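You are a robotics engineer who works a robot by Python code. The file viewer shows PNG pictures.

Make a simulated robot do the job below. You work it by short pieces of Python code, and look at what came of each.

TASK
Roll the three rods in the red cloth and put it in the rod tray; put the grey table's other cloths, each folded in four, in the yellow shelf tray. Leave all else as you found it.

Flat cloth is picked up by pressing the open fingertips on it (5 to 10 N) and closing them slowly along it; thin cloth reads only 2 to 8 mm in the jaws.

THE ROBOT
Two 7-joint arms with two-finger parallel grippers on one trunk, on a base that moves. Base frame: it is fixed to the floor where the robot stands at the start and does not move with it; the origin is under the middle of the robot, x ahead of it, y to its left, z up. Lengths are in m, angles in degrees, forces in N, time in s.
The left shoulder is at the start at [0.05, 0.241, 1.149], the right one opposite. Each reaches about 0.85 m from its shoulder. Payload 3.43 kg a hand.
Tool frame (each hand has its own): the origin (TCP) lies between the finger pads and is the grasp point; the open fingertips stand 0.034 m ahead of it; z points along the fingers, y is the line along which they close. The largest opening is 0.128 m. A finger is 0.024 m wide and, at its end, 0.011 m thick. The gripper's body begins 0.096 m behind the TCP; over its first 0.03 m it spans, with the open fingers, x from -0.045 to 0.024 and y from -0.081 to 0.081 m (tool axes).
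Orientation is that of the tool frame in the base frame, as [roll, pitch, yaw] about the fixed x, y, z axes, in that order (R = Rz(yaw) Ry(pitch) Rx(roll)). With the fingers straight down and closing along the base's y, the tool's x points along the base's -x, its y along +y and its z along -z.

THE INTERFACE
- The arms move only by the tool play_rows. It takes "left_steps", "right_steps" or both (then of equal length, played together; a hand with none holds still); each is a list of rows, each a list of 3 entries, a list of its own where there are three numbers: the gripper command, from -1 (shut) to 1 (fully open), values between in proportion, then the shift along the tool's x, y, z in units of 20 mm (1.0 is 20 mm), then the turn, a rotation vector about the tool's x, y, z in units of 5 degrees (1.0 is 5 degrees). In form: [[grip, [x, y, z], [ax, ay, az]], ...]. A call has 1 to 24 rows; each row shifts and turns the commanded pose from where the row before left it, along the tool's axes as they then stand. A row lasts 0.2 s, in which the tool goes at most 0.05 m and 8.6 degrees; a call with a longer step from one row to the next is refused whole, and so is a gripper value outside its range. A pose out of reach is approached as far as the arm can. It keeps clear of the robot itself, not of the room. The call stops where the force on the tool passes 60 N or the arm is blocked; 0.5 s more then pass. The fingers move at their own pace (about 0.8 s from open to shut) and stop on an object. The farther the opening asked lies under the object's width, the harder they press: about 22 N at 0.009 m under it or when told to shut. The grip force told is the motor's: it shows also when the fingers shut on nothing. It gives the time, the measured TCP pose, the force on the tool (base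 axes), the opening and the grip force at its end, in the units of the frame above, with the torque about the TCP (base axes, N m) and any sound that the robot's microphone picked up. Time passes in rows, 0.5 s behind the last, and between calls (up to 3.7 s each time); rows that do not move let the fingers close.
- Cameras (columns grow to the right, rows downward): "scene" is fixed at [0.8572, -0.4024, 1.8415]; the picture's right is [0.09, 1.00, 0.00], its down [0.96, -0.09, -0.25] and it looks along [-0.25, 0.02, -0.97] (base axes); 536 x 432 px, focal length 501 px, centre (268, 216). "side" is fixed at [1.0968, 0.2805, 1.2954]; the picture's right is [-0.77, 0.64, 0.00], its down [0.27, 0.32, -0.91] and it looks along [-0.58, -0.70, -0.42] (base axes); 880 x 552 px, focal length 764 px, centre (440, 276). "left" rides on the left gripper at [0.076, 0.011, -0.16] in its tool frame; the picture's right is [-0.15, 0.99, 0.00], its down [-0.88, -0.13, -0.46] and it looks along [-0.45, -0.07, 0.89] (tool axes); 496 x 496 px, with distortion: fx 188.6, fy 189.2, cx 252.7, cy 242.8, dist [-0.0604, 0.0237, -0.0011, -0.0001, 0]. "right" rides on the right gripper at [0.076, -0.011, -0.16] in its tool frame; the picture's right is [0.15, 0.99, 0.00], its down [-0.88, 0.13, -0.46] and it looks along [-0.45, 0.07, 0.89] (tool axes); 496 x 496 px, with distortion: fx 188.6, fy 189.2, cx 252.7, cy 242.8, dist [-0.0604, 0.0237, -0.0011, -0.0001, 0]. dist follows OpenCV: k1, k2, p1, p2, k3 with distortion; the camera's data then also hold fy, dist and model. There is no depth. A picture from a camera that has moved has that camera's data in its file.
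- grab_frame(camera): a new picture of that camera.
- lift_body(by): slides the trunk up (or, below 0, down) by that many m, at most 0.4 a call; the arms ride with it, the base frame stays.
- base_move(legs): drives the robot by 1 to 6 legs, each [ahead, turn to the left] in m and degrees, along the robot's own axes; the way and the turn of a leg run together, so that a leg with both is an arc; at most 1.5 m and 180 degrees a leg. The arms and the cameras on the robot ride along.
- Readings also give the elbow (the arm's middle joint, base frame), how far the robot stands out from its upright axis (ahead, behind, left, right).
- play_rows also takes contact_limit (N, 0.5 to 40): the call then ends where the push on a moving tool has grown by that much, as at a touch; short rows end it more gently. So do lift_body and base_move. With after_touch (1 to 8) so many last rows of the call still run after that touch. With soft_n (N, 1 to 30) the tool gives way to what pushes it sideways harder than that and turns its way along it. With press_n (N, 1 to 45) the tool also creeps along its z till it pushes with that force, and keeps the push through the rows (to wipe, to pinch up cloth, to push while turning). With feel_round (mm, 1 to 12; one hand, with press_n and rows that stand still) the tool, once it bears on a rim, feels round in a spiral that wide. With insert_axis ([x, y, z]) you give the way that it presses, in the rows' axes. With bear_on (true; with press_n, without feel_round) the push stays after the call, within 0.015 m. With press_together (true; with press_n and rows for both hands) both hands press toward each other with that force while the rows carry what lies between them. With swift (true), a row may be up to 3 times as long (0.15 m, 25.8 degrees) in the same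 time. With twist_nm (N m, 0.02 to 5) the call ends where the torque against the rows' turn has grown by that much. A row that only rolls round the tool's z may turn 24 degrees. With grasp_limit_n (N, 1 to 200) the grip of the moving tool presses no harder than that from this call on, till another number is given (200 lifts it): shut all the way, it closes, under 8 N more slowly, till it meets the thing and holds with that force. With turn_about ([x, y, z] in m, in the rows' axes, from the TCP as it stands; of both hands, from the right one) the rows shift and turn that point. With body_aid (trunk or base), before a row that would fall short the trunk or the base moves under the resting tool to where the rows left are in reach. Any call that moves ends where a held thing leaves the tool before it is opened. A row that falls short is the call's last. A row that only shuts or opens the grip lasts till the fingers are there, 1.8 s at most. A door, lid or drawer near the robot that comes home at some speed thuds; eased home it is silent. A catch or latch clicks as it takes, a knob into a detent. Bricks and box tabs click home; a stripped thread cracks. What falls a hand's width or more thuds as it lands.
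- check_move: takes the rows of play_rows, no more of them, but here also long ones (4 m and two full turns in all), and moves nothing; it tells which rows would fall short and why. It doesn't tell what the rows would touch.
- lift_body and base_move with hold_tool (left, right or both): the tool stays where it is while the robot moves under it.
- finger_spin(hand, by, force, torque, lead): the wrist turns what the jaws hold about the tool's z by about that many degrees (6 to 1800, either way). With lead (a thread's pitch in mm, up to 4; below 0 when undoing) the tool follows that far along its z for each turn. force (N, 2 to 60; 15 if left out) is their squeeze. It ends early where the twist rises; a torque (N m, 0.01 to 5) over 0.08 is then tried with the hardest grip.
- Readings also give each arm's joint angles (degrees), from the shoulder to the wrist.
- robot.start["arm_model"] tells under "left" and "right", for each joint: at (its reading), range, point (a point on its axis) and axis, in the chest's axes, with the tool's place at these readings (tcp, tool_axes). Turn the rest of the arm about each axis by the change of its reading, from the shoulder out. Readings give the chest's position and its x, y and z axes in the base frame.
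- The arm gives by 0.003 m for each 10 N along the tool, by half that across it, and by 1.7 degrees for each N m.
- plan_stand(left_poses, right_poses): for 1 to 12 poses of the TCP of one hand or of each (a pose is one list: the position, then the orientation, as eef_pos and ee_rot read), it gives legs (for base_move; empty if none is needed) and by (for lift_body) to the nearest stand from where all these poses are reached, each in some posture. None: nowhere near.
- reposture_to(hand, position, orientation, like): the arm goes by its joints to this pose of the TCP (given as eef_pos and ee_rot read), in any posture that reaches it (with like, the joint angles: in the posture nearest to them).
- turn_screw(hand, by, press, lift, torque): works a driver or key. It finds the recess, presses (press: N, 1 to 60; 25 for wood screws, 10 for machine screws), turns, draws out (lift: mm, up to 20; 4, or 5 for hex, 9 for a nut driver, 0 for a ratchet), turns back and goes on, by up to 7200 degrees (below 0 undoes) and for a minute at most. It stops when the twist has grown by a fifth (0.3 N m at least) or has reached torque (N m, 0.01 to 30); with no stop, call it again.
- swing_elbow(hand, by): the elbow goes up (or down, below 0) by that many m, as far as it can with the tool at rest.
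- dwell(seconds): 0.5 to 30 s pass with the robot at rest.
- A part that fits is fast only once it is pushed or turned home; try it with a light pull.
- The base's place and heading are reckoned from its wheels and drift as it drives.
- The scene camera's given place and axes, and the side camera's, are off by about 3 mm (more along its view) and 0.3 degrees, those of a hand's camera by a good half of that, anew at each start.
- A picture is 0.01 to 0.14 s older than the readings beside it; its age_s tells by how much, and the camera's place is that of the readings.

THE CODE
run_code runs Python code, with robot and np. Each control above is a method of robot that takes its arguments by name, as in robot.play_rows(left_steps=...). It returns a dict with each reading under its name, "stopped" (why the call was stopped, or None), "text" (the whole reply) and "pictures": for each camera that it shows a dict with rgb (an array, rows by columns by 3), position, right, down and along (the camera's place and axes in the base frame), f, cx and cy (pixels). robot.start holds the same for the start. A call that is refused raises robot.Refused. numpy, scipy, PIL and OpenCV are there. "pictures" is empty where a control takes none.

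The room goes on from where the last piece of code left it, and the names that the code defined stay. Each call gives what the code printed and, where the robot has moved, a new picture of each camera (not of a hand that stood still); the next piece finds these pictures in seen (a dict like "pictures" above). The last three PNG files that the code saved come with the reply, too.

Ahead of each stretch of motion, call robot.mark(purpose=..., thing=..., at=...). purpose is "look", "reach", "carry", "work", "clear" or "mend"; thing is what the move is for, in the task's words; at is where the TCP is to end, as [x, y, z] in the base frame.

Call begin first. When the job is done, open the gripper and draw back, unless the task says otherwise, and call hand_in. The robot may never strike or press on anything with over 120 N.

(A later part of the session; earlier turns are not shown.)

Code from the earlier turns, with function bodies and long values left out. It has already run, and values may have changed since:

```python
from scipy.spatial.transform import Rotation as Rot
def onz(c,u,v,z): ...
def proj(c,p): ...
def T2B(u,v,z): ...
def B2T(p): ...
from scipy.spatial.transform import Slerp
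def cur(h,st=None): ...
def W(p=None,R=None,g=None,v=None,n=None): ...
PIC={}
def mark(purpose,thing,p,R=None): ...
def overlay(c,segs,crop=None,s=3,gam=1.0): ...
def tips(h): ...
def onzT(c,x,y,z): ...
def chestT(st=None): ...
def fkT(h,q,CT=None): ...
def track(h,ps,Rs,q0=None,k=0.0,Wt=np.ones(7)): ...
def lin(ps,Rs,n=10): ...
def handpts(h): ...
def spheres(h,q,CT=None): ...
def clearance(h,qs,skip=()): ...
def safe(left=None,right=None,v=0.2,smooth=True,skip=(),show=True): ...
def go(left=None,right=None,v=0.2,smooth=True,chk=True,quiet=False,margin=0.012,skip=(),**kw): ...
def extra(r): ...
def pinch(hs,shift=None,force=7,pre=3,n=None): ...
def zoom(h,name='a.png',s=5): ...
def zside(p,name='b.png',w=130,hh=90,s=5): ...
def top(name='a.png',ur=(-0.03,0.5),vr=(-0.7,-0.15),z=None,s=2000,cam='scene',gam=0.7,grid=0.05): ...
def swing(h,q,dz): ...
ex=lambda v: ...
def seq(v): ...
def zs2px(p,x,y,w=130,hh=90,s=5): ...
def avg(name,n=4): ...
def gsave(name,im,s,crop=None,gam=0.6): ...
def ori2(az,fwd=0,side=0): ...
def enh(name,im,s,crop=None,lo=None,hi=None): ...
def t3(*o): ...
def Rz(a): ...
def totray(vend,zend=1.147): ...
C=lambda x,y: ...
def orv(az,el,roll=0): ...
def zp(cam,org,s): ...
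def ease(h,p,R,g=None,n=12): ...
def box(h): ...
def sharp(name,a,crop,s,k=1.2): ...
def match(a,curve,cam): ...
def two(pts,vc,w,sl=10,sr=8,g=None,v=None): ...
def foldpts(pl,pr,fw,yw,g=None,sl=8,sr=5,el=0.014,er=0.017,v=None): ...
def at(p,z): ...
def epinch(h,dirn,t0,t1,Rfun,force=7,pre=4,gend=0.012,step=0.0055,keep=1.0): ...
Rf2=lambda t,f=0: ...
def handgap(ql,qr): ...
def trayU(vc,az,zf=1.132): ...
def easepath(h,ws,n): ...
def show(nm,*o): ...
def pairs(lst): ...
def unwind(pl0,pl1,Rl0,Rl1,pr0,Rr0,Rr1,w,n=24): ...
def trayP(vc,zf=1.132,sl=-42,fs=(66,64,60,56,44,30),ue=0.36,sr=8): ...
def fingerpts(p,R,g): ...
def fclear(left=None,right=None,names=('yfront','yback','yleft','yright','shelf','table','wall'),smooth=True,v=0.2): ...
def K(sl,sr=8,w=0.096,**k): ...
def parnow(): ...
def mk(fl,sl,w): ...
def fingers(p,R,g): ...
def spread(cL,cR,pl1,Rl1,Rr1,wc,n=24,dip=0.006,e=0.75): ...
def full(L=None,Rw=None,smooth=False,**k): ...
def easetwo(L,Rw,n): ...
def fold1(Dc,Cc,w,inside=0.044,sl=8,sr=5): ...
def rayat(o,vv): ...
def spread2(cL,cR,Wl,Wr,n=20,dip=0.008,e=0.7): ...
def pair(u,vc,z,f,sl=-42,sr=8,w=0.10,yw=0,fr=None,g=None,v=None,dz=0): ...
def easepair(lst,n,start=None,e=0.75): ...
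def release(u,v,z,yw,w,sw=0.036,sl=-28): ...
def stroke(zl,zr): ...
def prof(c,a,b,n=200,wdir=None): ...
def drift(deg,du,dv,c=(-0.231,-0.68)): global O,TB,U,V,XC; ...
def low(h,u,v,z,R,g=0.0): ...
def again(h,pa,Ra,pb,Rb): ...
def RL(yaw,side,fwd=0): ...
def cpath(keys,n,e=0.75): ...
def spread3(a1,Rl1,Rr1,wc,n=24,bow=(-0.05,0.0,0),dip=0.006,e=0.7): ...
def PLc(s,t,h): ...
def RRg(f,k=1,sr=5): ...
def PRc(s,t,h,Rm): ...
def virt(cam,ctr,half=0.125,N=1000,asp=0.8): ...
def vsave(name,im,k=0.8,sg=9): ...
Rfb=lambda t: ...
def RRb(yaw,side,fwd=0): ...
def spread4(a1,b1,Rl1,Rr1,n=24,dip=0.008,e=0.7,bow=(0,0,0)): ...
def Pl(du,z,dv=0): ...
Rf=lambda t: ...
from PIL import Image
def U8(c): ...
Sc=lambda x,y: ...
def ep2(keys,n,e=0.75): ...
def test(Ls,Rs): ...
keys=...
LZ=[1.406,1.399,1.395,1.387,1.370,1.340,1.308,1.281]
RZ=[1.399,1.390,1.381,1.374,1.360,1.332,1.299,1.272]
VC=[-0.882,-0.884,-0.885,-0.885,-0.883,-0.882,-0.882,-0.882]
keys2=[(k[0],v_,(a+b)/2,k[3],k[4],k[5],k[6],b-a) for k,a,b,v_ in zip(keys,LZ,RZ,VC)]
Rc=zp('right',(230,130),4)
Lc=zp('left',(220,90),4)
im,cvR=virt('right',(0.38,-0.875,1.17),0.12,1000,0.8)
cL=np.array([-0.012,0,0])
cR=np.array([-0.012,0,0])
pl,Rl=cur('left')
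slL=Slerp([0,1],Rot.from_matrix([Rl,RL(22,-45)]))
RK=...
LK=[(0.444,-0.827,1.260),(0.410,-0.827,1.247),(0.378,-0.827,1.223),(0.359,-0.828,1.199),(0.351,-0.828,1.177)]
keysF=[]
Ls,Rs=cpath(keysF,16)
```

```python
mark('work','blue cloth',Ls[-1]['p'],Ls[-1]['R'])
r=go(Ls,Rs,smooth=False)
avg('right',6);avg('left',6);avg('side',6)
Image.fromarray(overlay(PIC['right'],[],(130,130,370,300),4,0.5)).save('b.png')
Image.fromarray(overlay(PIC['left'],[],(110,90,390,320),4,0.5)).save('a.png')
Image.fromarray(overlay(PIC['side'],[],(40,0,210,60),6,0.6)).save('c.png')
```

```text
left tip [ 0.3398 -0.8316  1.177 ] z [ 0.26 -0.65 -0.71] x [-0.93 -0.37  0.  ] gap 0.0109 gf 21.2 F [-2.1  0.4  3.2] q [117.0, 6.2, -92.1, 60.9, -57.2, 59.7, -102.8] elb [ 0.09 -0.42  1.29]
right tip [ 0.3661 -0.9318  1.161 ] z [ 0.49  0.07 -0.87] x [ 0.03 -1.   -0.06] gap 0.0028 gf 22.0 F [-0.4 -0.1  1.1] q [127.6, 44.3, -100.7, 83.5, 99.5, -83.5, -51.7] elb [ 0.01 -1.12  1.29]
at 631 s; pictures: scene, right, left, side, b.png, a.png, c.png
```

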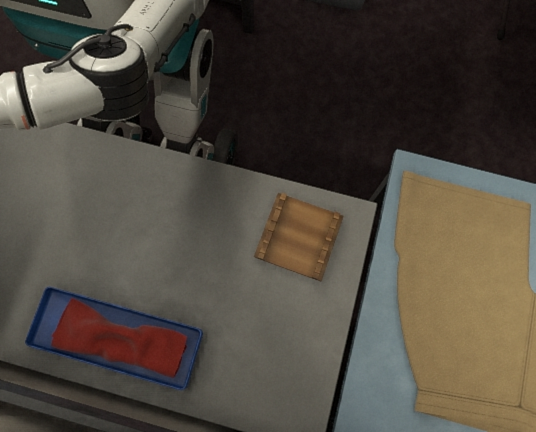

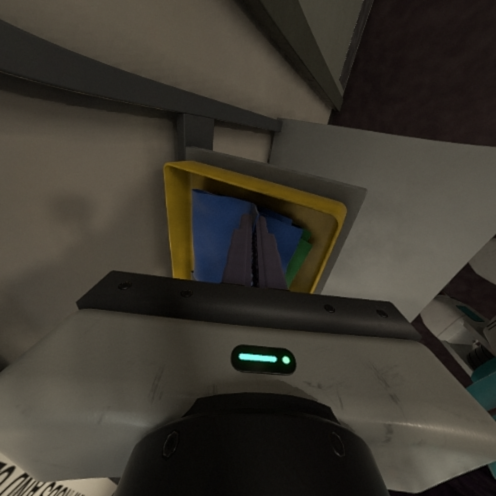

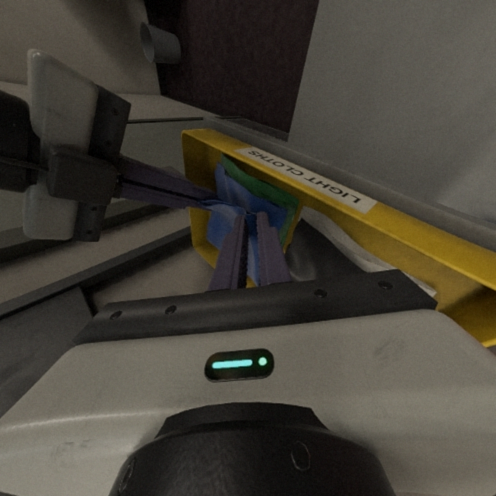

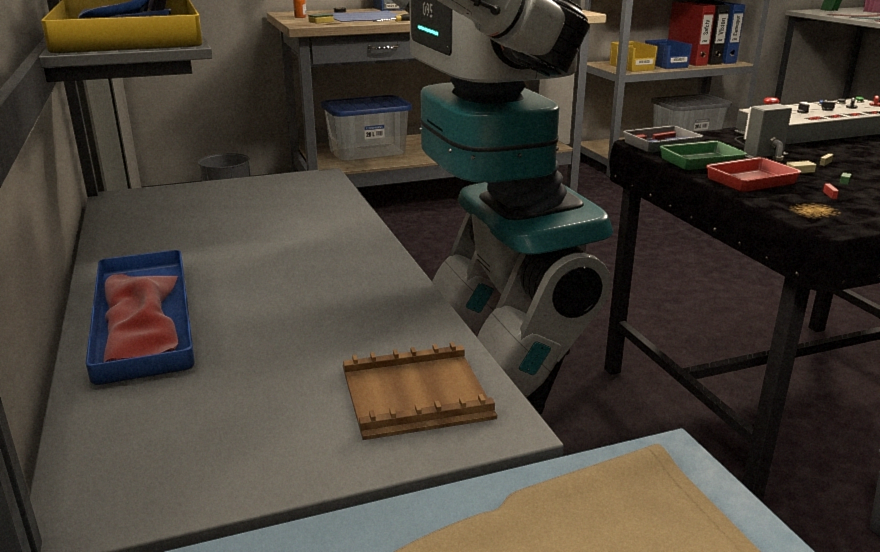

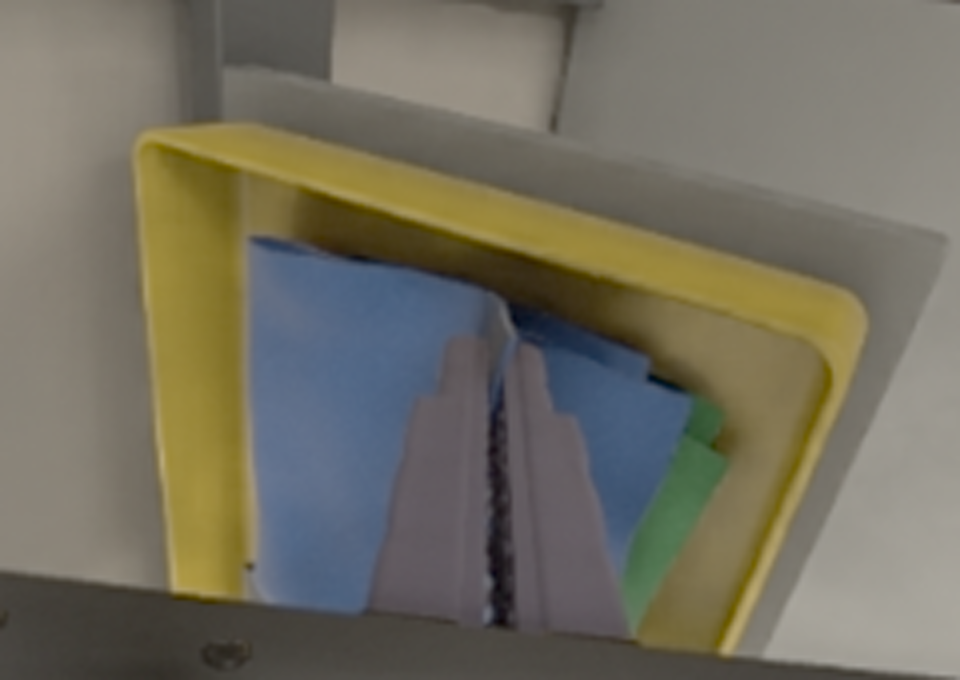

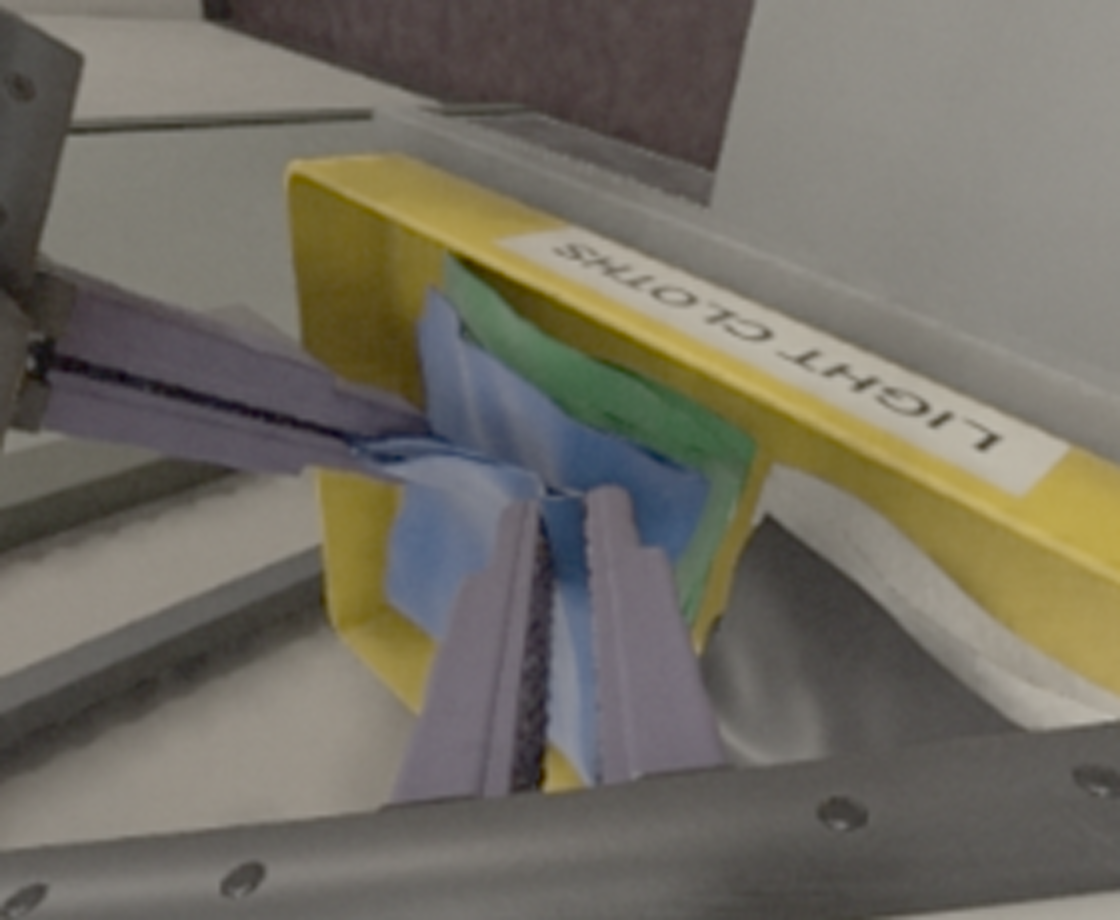

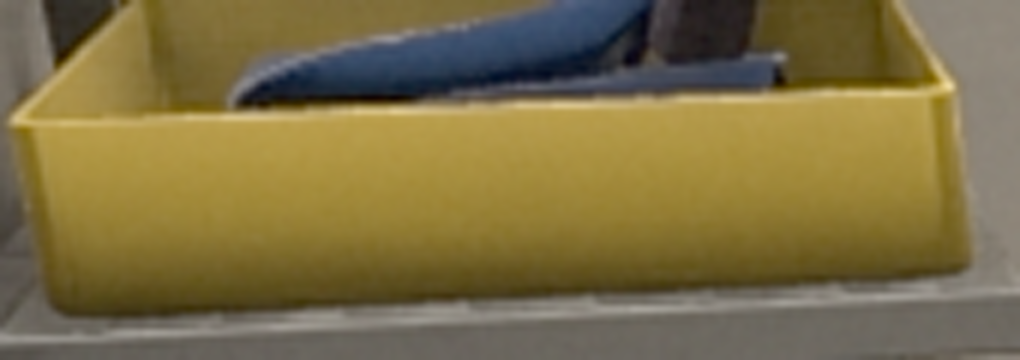

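```python
Rc=zp('right',(130,130),4);Lc=zp('left',(110,90),4);Sd=zp('side',(40,0),6)
print('fold right',t3(Rc(252,243),Lc(388,595)))
print('outer foot',t3(Rc(692,398),Lc(432,287)))
print('spine foot',t3(Sd(780,58),Lc(710,480)))
for nm,xy,z in [('fold r',(250,240),1.158),('fold m',(246,400),1.158),('fold l',(252,580),1.162)]:
    print(nm,B2T(onz(PIC['right'],*Rc(*xy)[1:],z)))
pl,Rl=cur('left');pr,Rr=cur('right')
for d in (0.02,0.025,0.03,0.035):
    print(d,(proj(PIC['left'],T2B(*(pr+Rr@np.array([-0.012,0,-d])))[None])[0]-[110,90])*4)
```

```text
fold right (array([ 0.454 , -0.9475,  1.1587]), np.float64(0.0003))
outer foot (array([ 0.3149, -0.9396,  1.1407]), np.float64(0.0005))
spine foot (array([ 0.3157, -0.804 ,  1.1642]), np.float64(0.0043))
fold r [ 0.456  -0.9477  1.158 ]
fold m [ 0.4588 -0.8901  1.158 ]
fold l [ 0.4538 -0.8125  1.162 ]
0.02 [373.0534 445.0401]
0.025 [361.0779 441.9274]
0.03 [348.7312 438.7207]
0.035 [335.9967 435.4159]
at 631 s; pictures: none, as the robot has not moved
```

```python
pl,Rl=cur('left');pr,Rr=cur('right');ns=[1,2,3,3,2,3]
RO=[((-0.003,0,0),29),((-0.008,0,-0.0005),24),((-0.019,-0.001,-0.004),14),((-0.029,-0.002,-0.006),6),((-0.028,-0.002,0.024),9),((-0.036,0,0.067),18)]
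LO=[(-0.002,0,0.003),(-0.004,0.003,0.006),(-0.007,0.013,0.010),(-0.008,0.024,0.018),(-0.012,0.034,0.044),(-0.030,0.05,0.08)]
Rs=[W(pr+d,ori2(-90,f_,4),0.02,n=n) for (d,f_),n in zip(RO,ns)]
Ls=[W(pl+d,Rl,0.025,n=n) for d,n in zip(LO,ns)]
safe(Ls,Rs);fclear(Ls,Rs)
mark('clear','blue cloth',Rs[-1]['p'],Rs[-1]['R'])
r=go(Ls,Rs)
avg('right',6);avg('left',6);avg('side',6)
im,cvL=virt('left',(0.38,-0.875,1.16),0.12,1000,0.8);vsave('a.png',im)
im,cvR=virt('right',(0.38,-0.875,1.16),0.12,1000,0.8);vsave('b.png',im)
Image.fromarray(overlay(PIC['side'],[],(40,0,210,60),6,0.6)).save('c.png')
```

```text
left 14 rows; end q [ 123.   12.  -86.   62.  -56.   70. -101.] elbow [ 0.07 -0.39  1.32] {'yfront': (0.045, 0, 'hand'), 'yleft': (0.053, 4, 'hand')}
right 14 rows; end q [ 129.   34.  -91.   63.  104. -105.  -59.] elbow [ 0.03 -1.08  1.32] {}
fingers {'left': {'yfront': (0.0256, 5)}, 'right': {'yright': (0.0219, 9), 'shelf': (0.0231, 1), 'yfront': (0.0239, 8)}}
left tip [ 0.3096 -0.7803  1.2575] z [ 0.26 -0.65 -0.71] x [-0.93 -0.37  0.  ] gap 0.0249 gf 0.0 F [-1.5  0.   1.2] q [124.9, 12.7, -89.0, 62.6, -52.7, 68.6, -102.3] elb [ 0.07 -0.39  1.33]
right tip [ 0.3302 -0.9311  1.2279] z [ 0.3   0.07 -0.95] x [ 0.02 -1.   -0.07] gap 0.0199 gf 0.0 F [ 0.2 -1.3  0.5] q [133.1, 33.5, -100.1, 61.9, 110.4, -101.6, -60.6] elb [ 0.02 -1.07  1.33]
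at 634 s; pictures: scene, right, left, side, a.png, b.png, c.png
```

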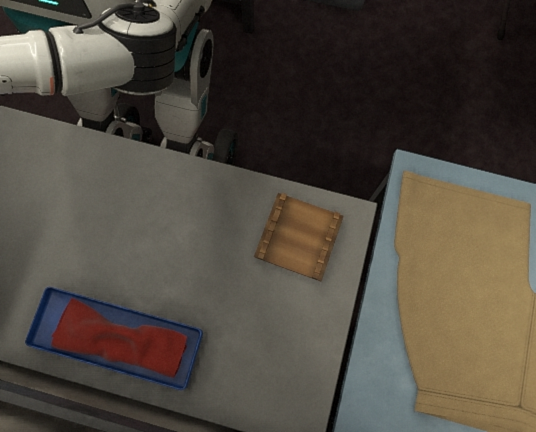

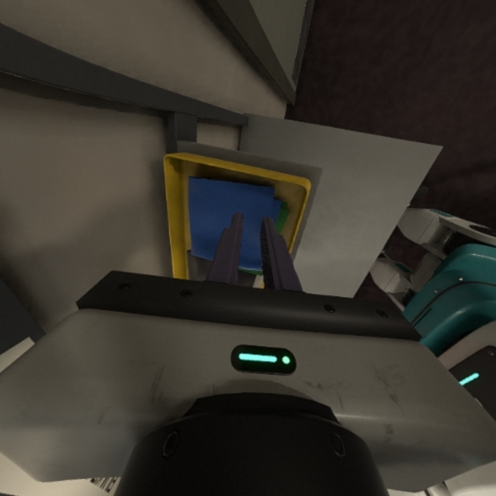

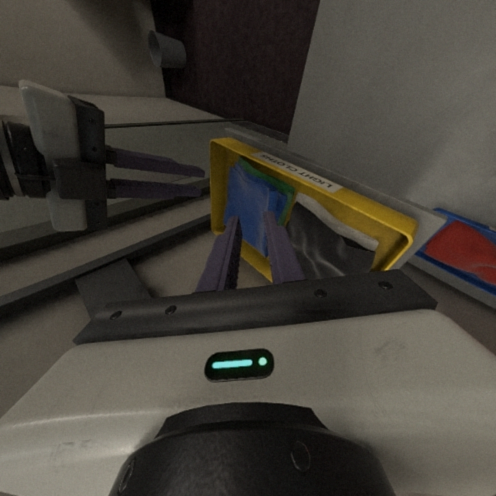

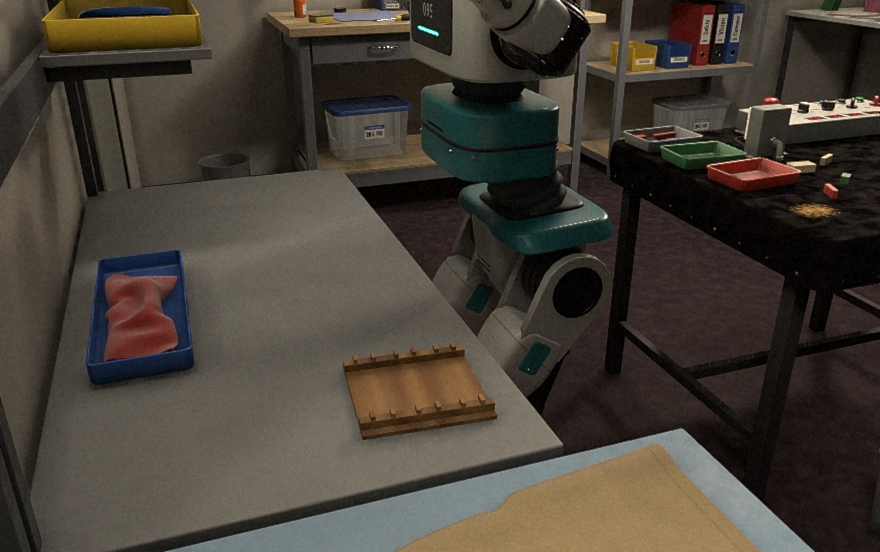

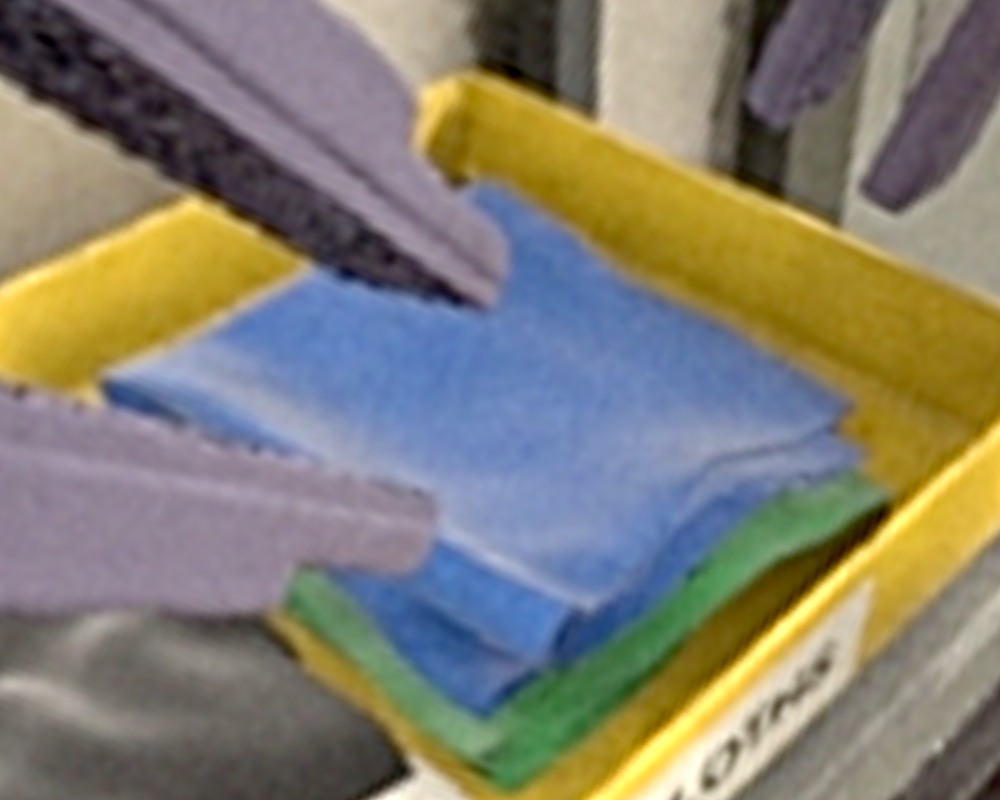

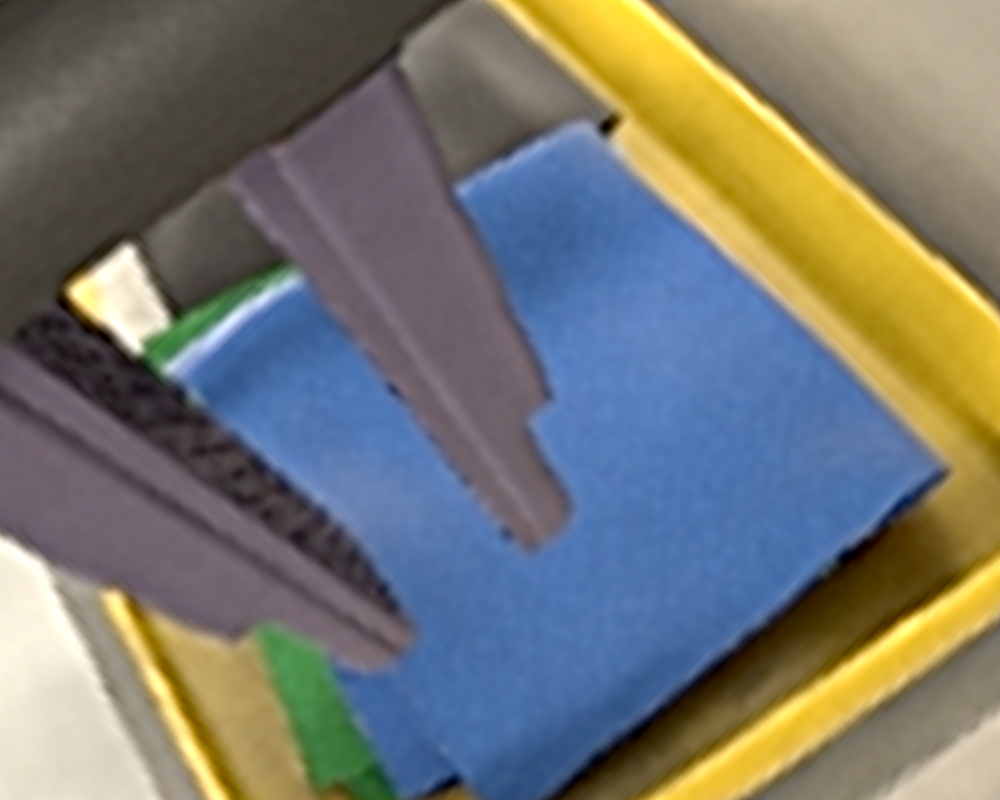

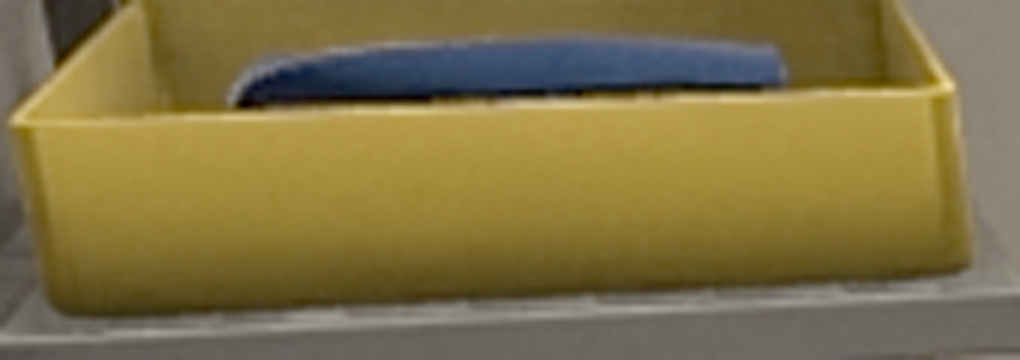

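```python
pl,Rl=cur('left');pr,Rr=cur('right')
def bez(p0,R0,p1,p2,R2,g0,g2,n,e=0.75):
    s=np.arange(1,n+1)/n;s=np.clip(s-np.sin(2*np.pi*s)/(2*np.pi)*e,0,1);sl=Slerp([0,1],Rot.from_matrix([R0,R2]))
    return [W((1-a)**2*p0+2*a*(1-a)*np.array(p1)+a*a*np.array(p2),sl(a).as_matrix(),g0+(g2-g0)*a,n=1) for a in s]
Ls=bez(pl,Rl,(0.25,-0.72,1.285),(0.18,-0.62,1.27),Rz(5)@ori2(-180,18,-22),0.025,0.11,12)
Rs=bez(pr,Rr,(0.28,-0.935,1.275),(0.18,-0.94,1.27),ori2(-90,22,4),0.02,0.11,12)
test(Ls,Rs)
```

```text
left 12 rows; end q [ 138.   33.  -84.   90.  -56.   92. -110.] elbow [-0.   -0.29  1.35] {}
right 12 rows; end q [ 143.   50.  -87.   92.  115. -112.  -41.] elbow [-0.05 -1.14  1.32] {}
fingers {'left': {}, 'right': {}}
every row is in reach
at 634 s; pictures: scene, side
```

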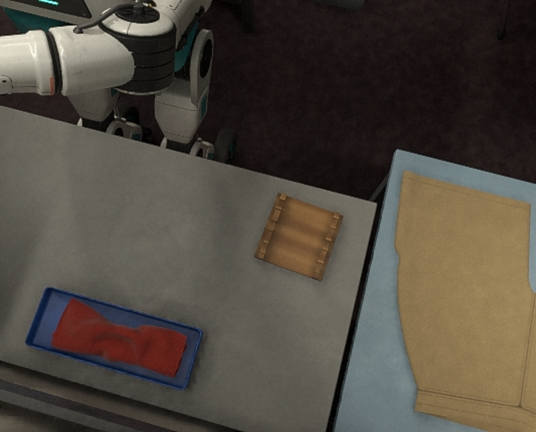

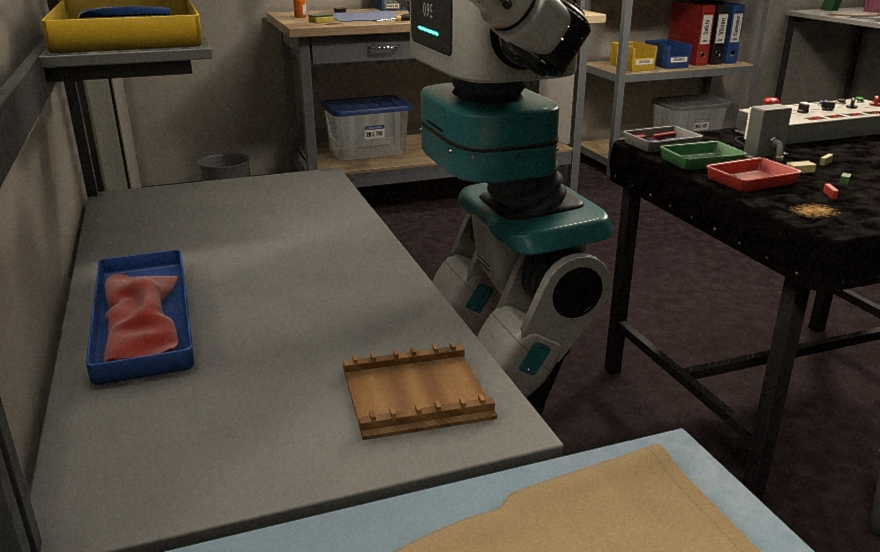

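```python
avg('left',10);avg('scene',6);avg('side',6)
im,cvL=virt('left',(0.37,-0.73,1.15),0.13,1000,0.8);vsave('a.png',im)
A=overlay(PIC['scene'],[],(15,275,215,400),5,0.7);Image.fromarray(A).save('b.png')
A=overlay(PIC['side'],[],(70,240,220,390),6,0.7);Image.fromarray(A).save('c.png')
```

```text
at 634 s; pictures: a.png, b.png, c.png
```

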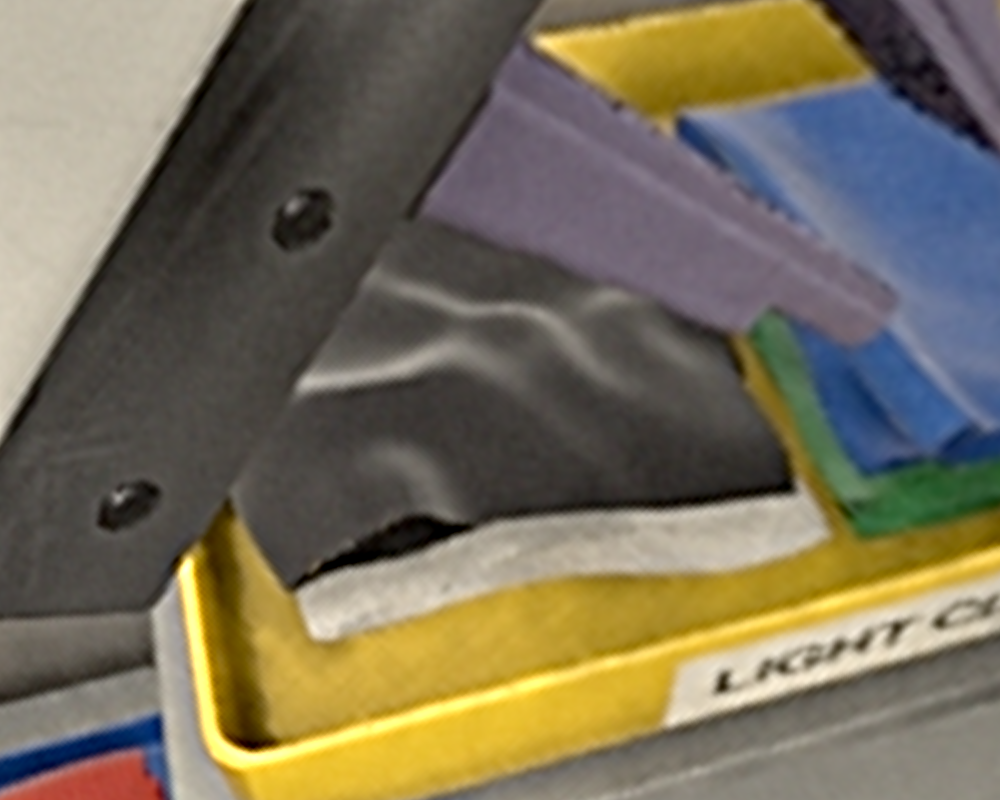

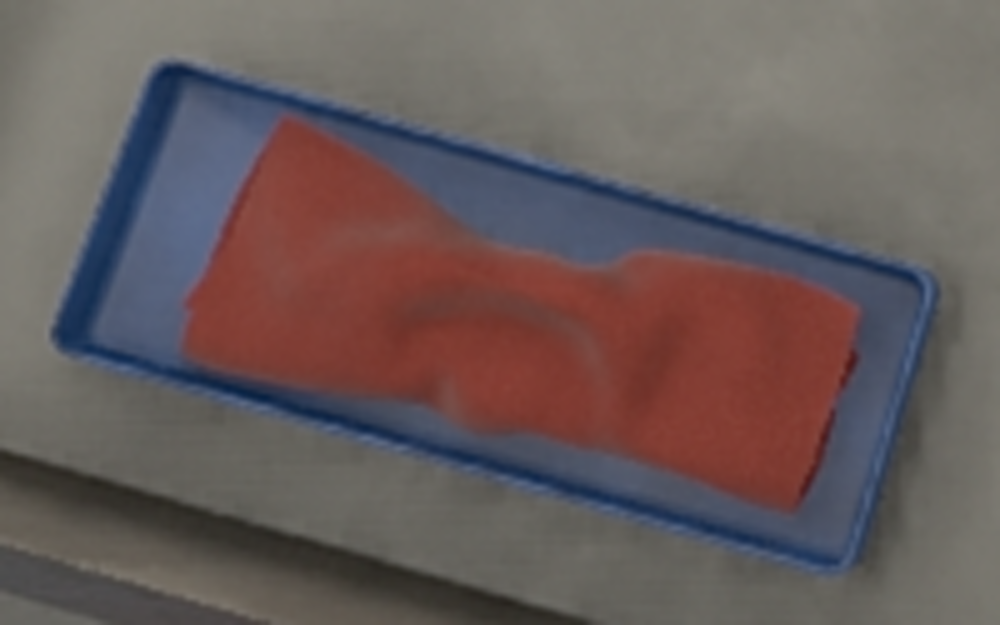

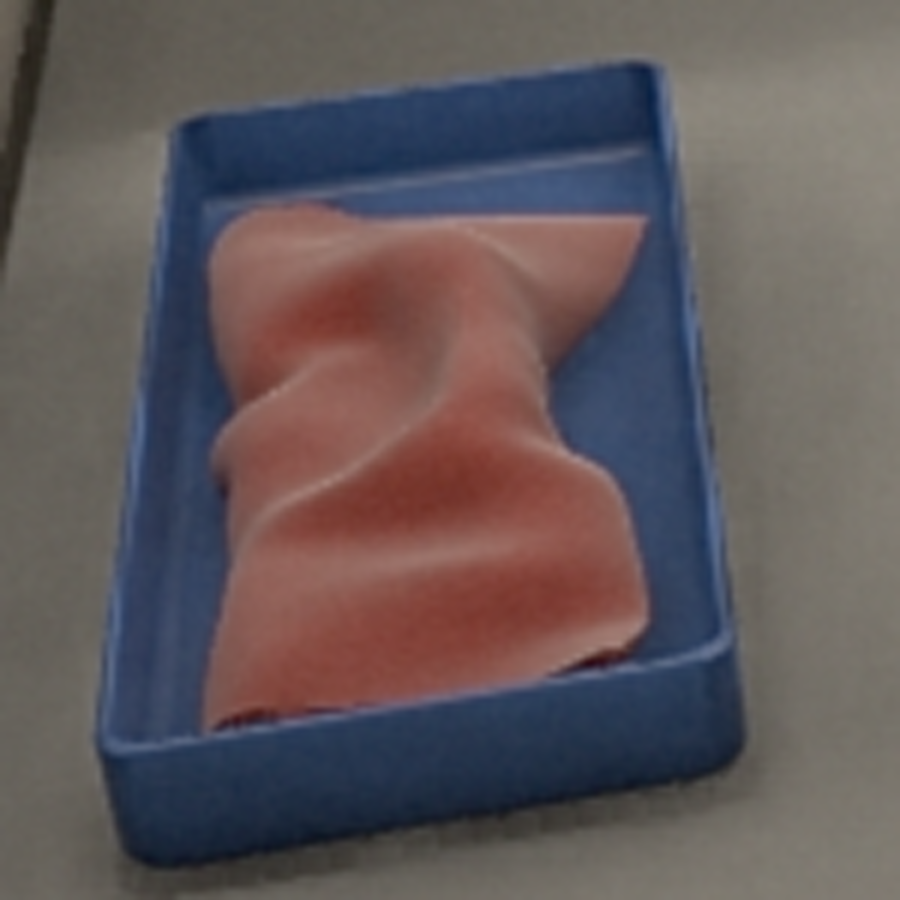

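```python
mark('clear','blue cloth',Rs[-1]['p'],Rs[-1]['R'])
r=go(Ls,Rs,smooth=False)
avg('right',8);avg('left',8)
im,cvL=virt('left',(0.38,-0.80,1.15),0.2,1100,0.7);vsave('a.png',im)
im,cvR=virt('right',(0.38,-0.82,1.15),0.2,1100,0.7);vsave('b.png',im)
s0=robot.start['pictures']['scene']['rgb'];s1=robot.start['pictures']['side']['rgb']
Image.fromarray(np.vstack([np.pad(np.asarray(s0),((0,0),(0,880-536),(0,0))),np.asarray(s1)]).astype(np.uint8)).save('c.png')
```

```text
left tip [ 0.1806 -0.62    1.2692] z [ 0.32 -0.35 -0.88] x [-0.95 -0.08 -0.31] gap 0.1109 gf 0.0 F [ 1.  -0.4  1.4] q [139.7, 32.8, -86.5, 90.2, -54.4, 90.6, -111.1] elb [-0.01 -0.29  1.36]
right tip [ 0.1794 -0.9404  1.2694] z [ 0.38  0.07 -0.92] x [ 0.02 -1.   -0.07] gap 0.1109 gf 0.1 F [-0.   0.1 -0.9] q [147.4, 50.6, -93.4, 92.8, 117.5, -109.3, -42.3] elb [-0.06 -1.15  1.33]
at 637 s; pictures: scene, right, left, side, a.png, b.png, c.png
```

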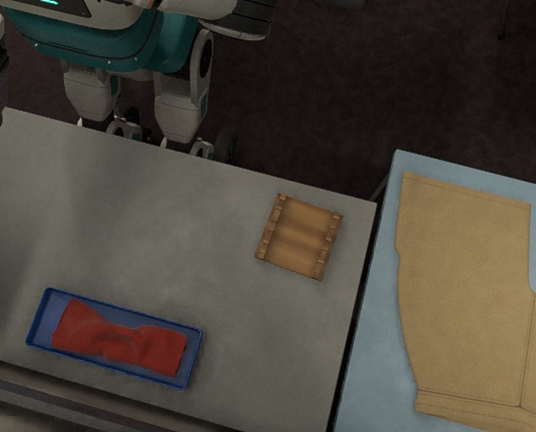

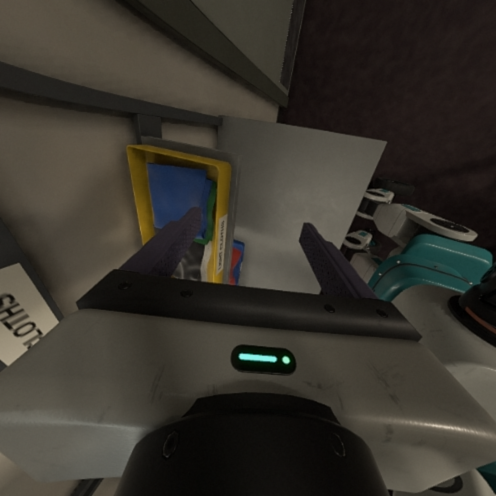

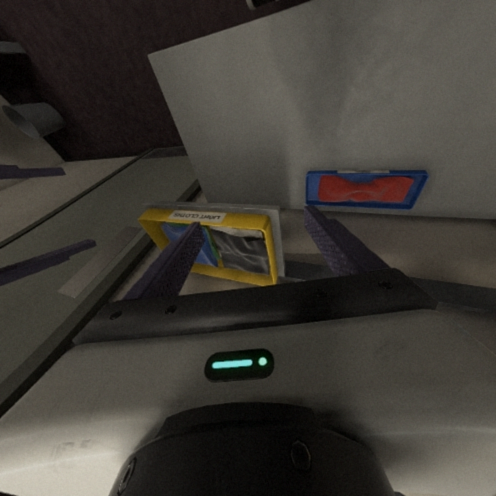

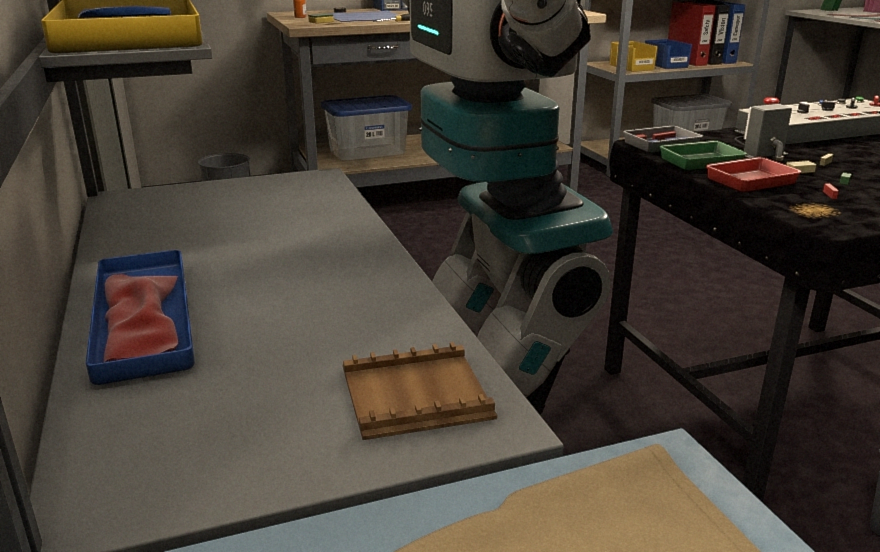

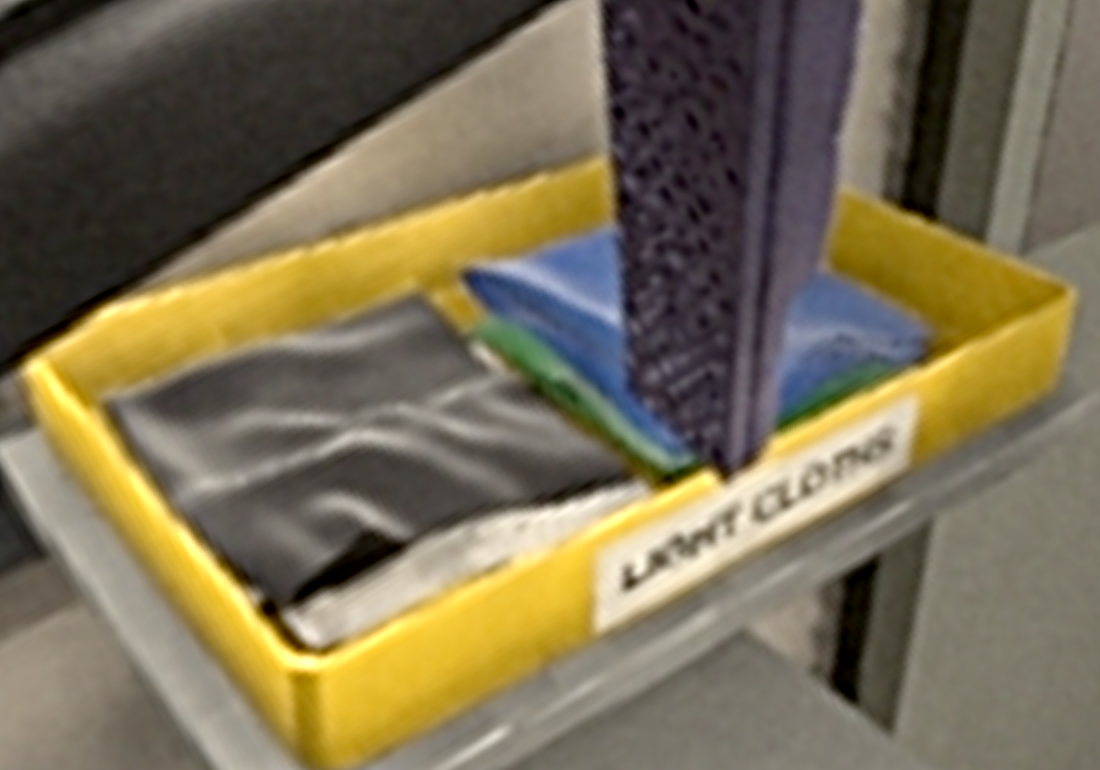

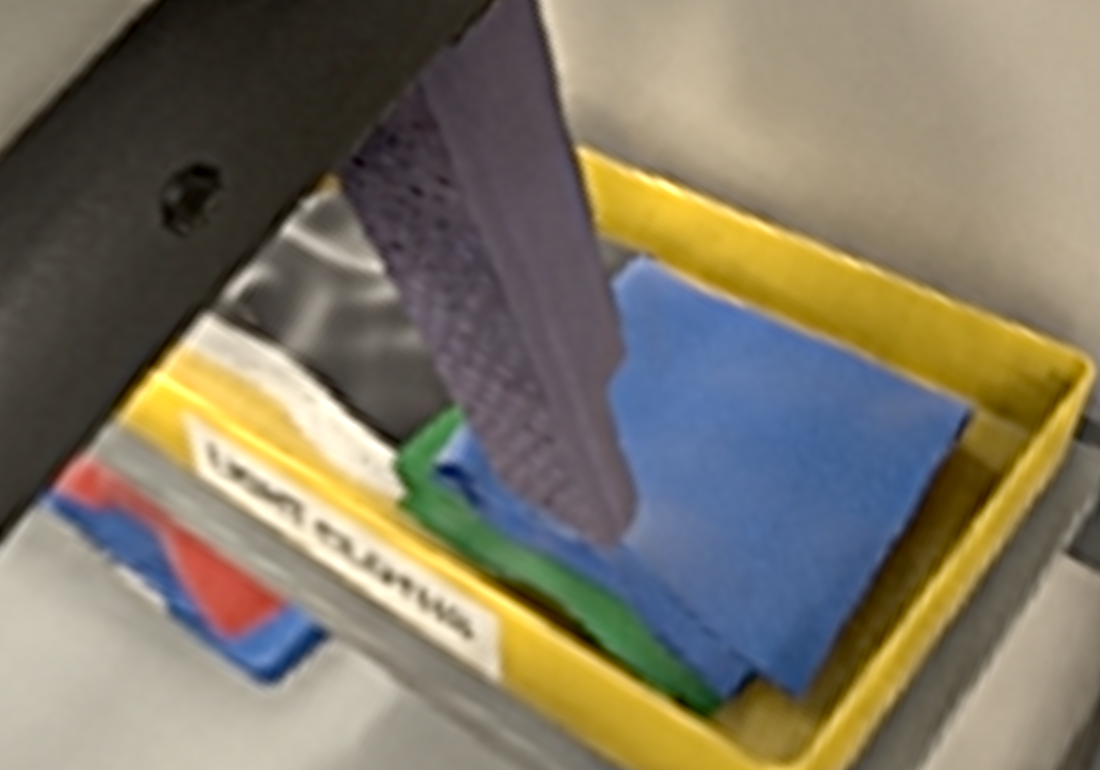

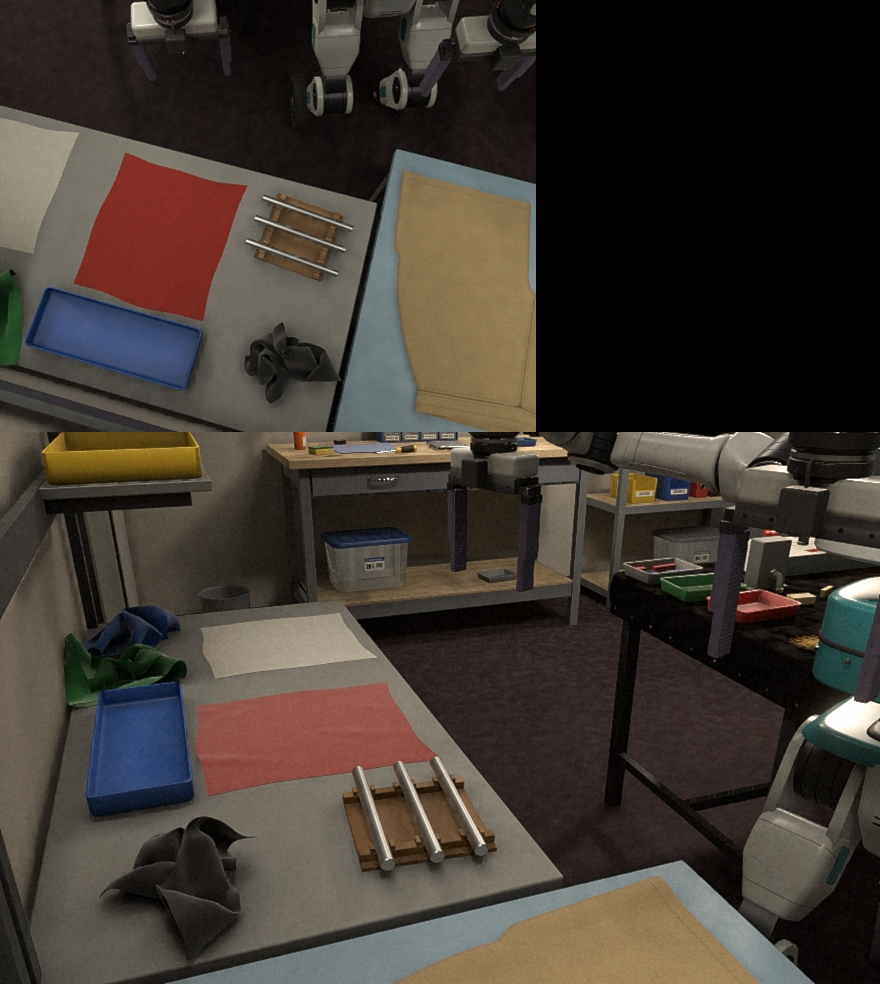

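Request:
hand_in()

```text
Handed in.
```

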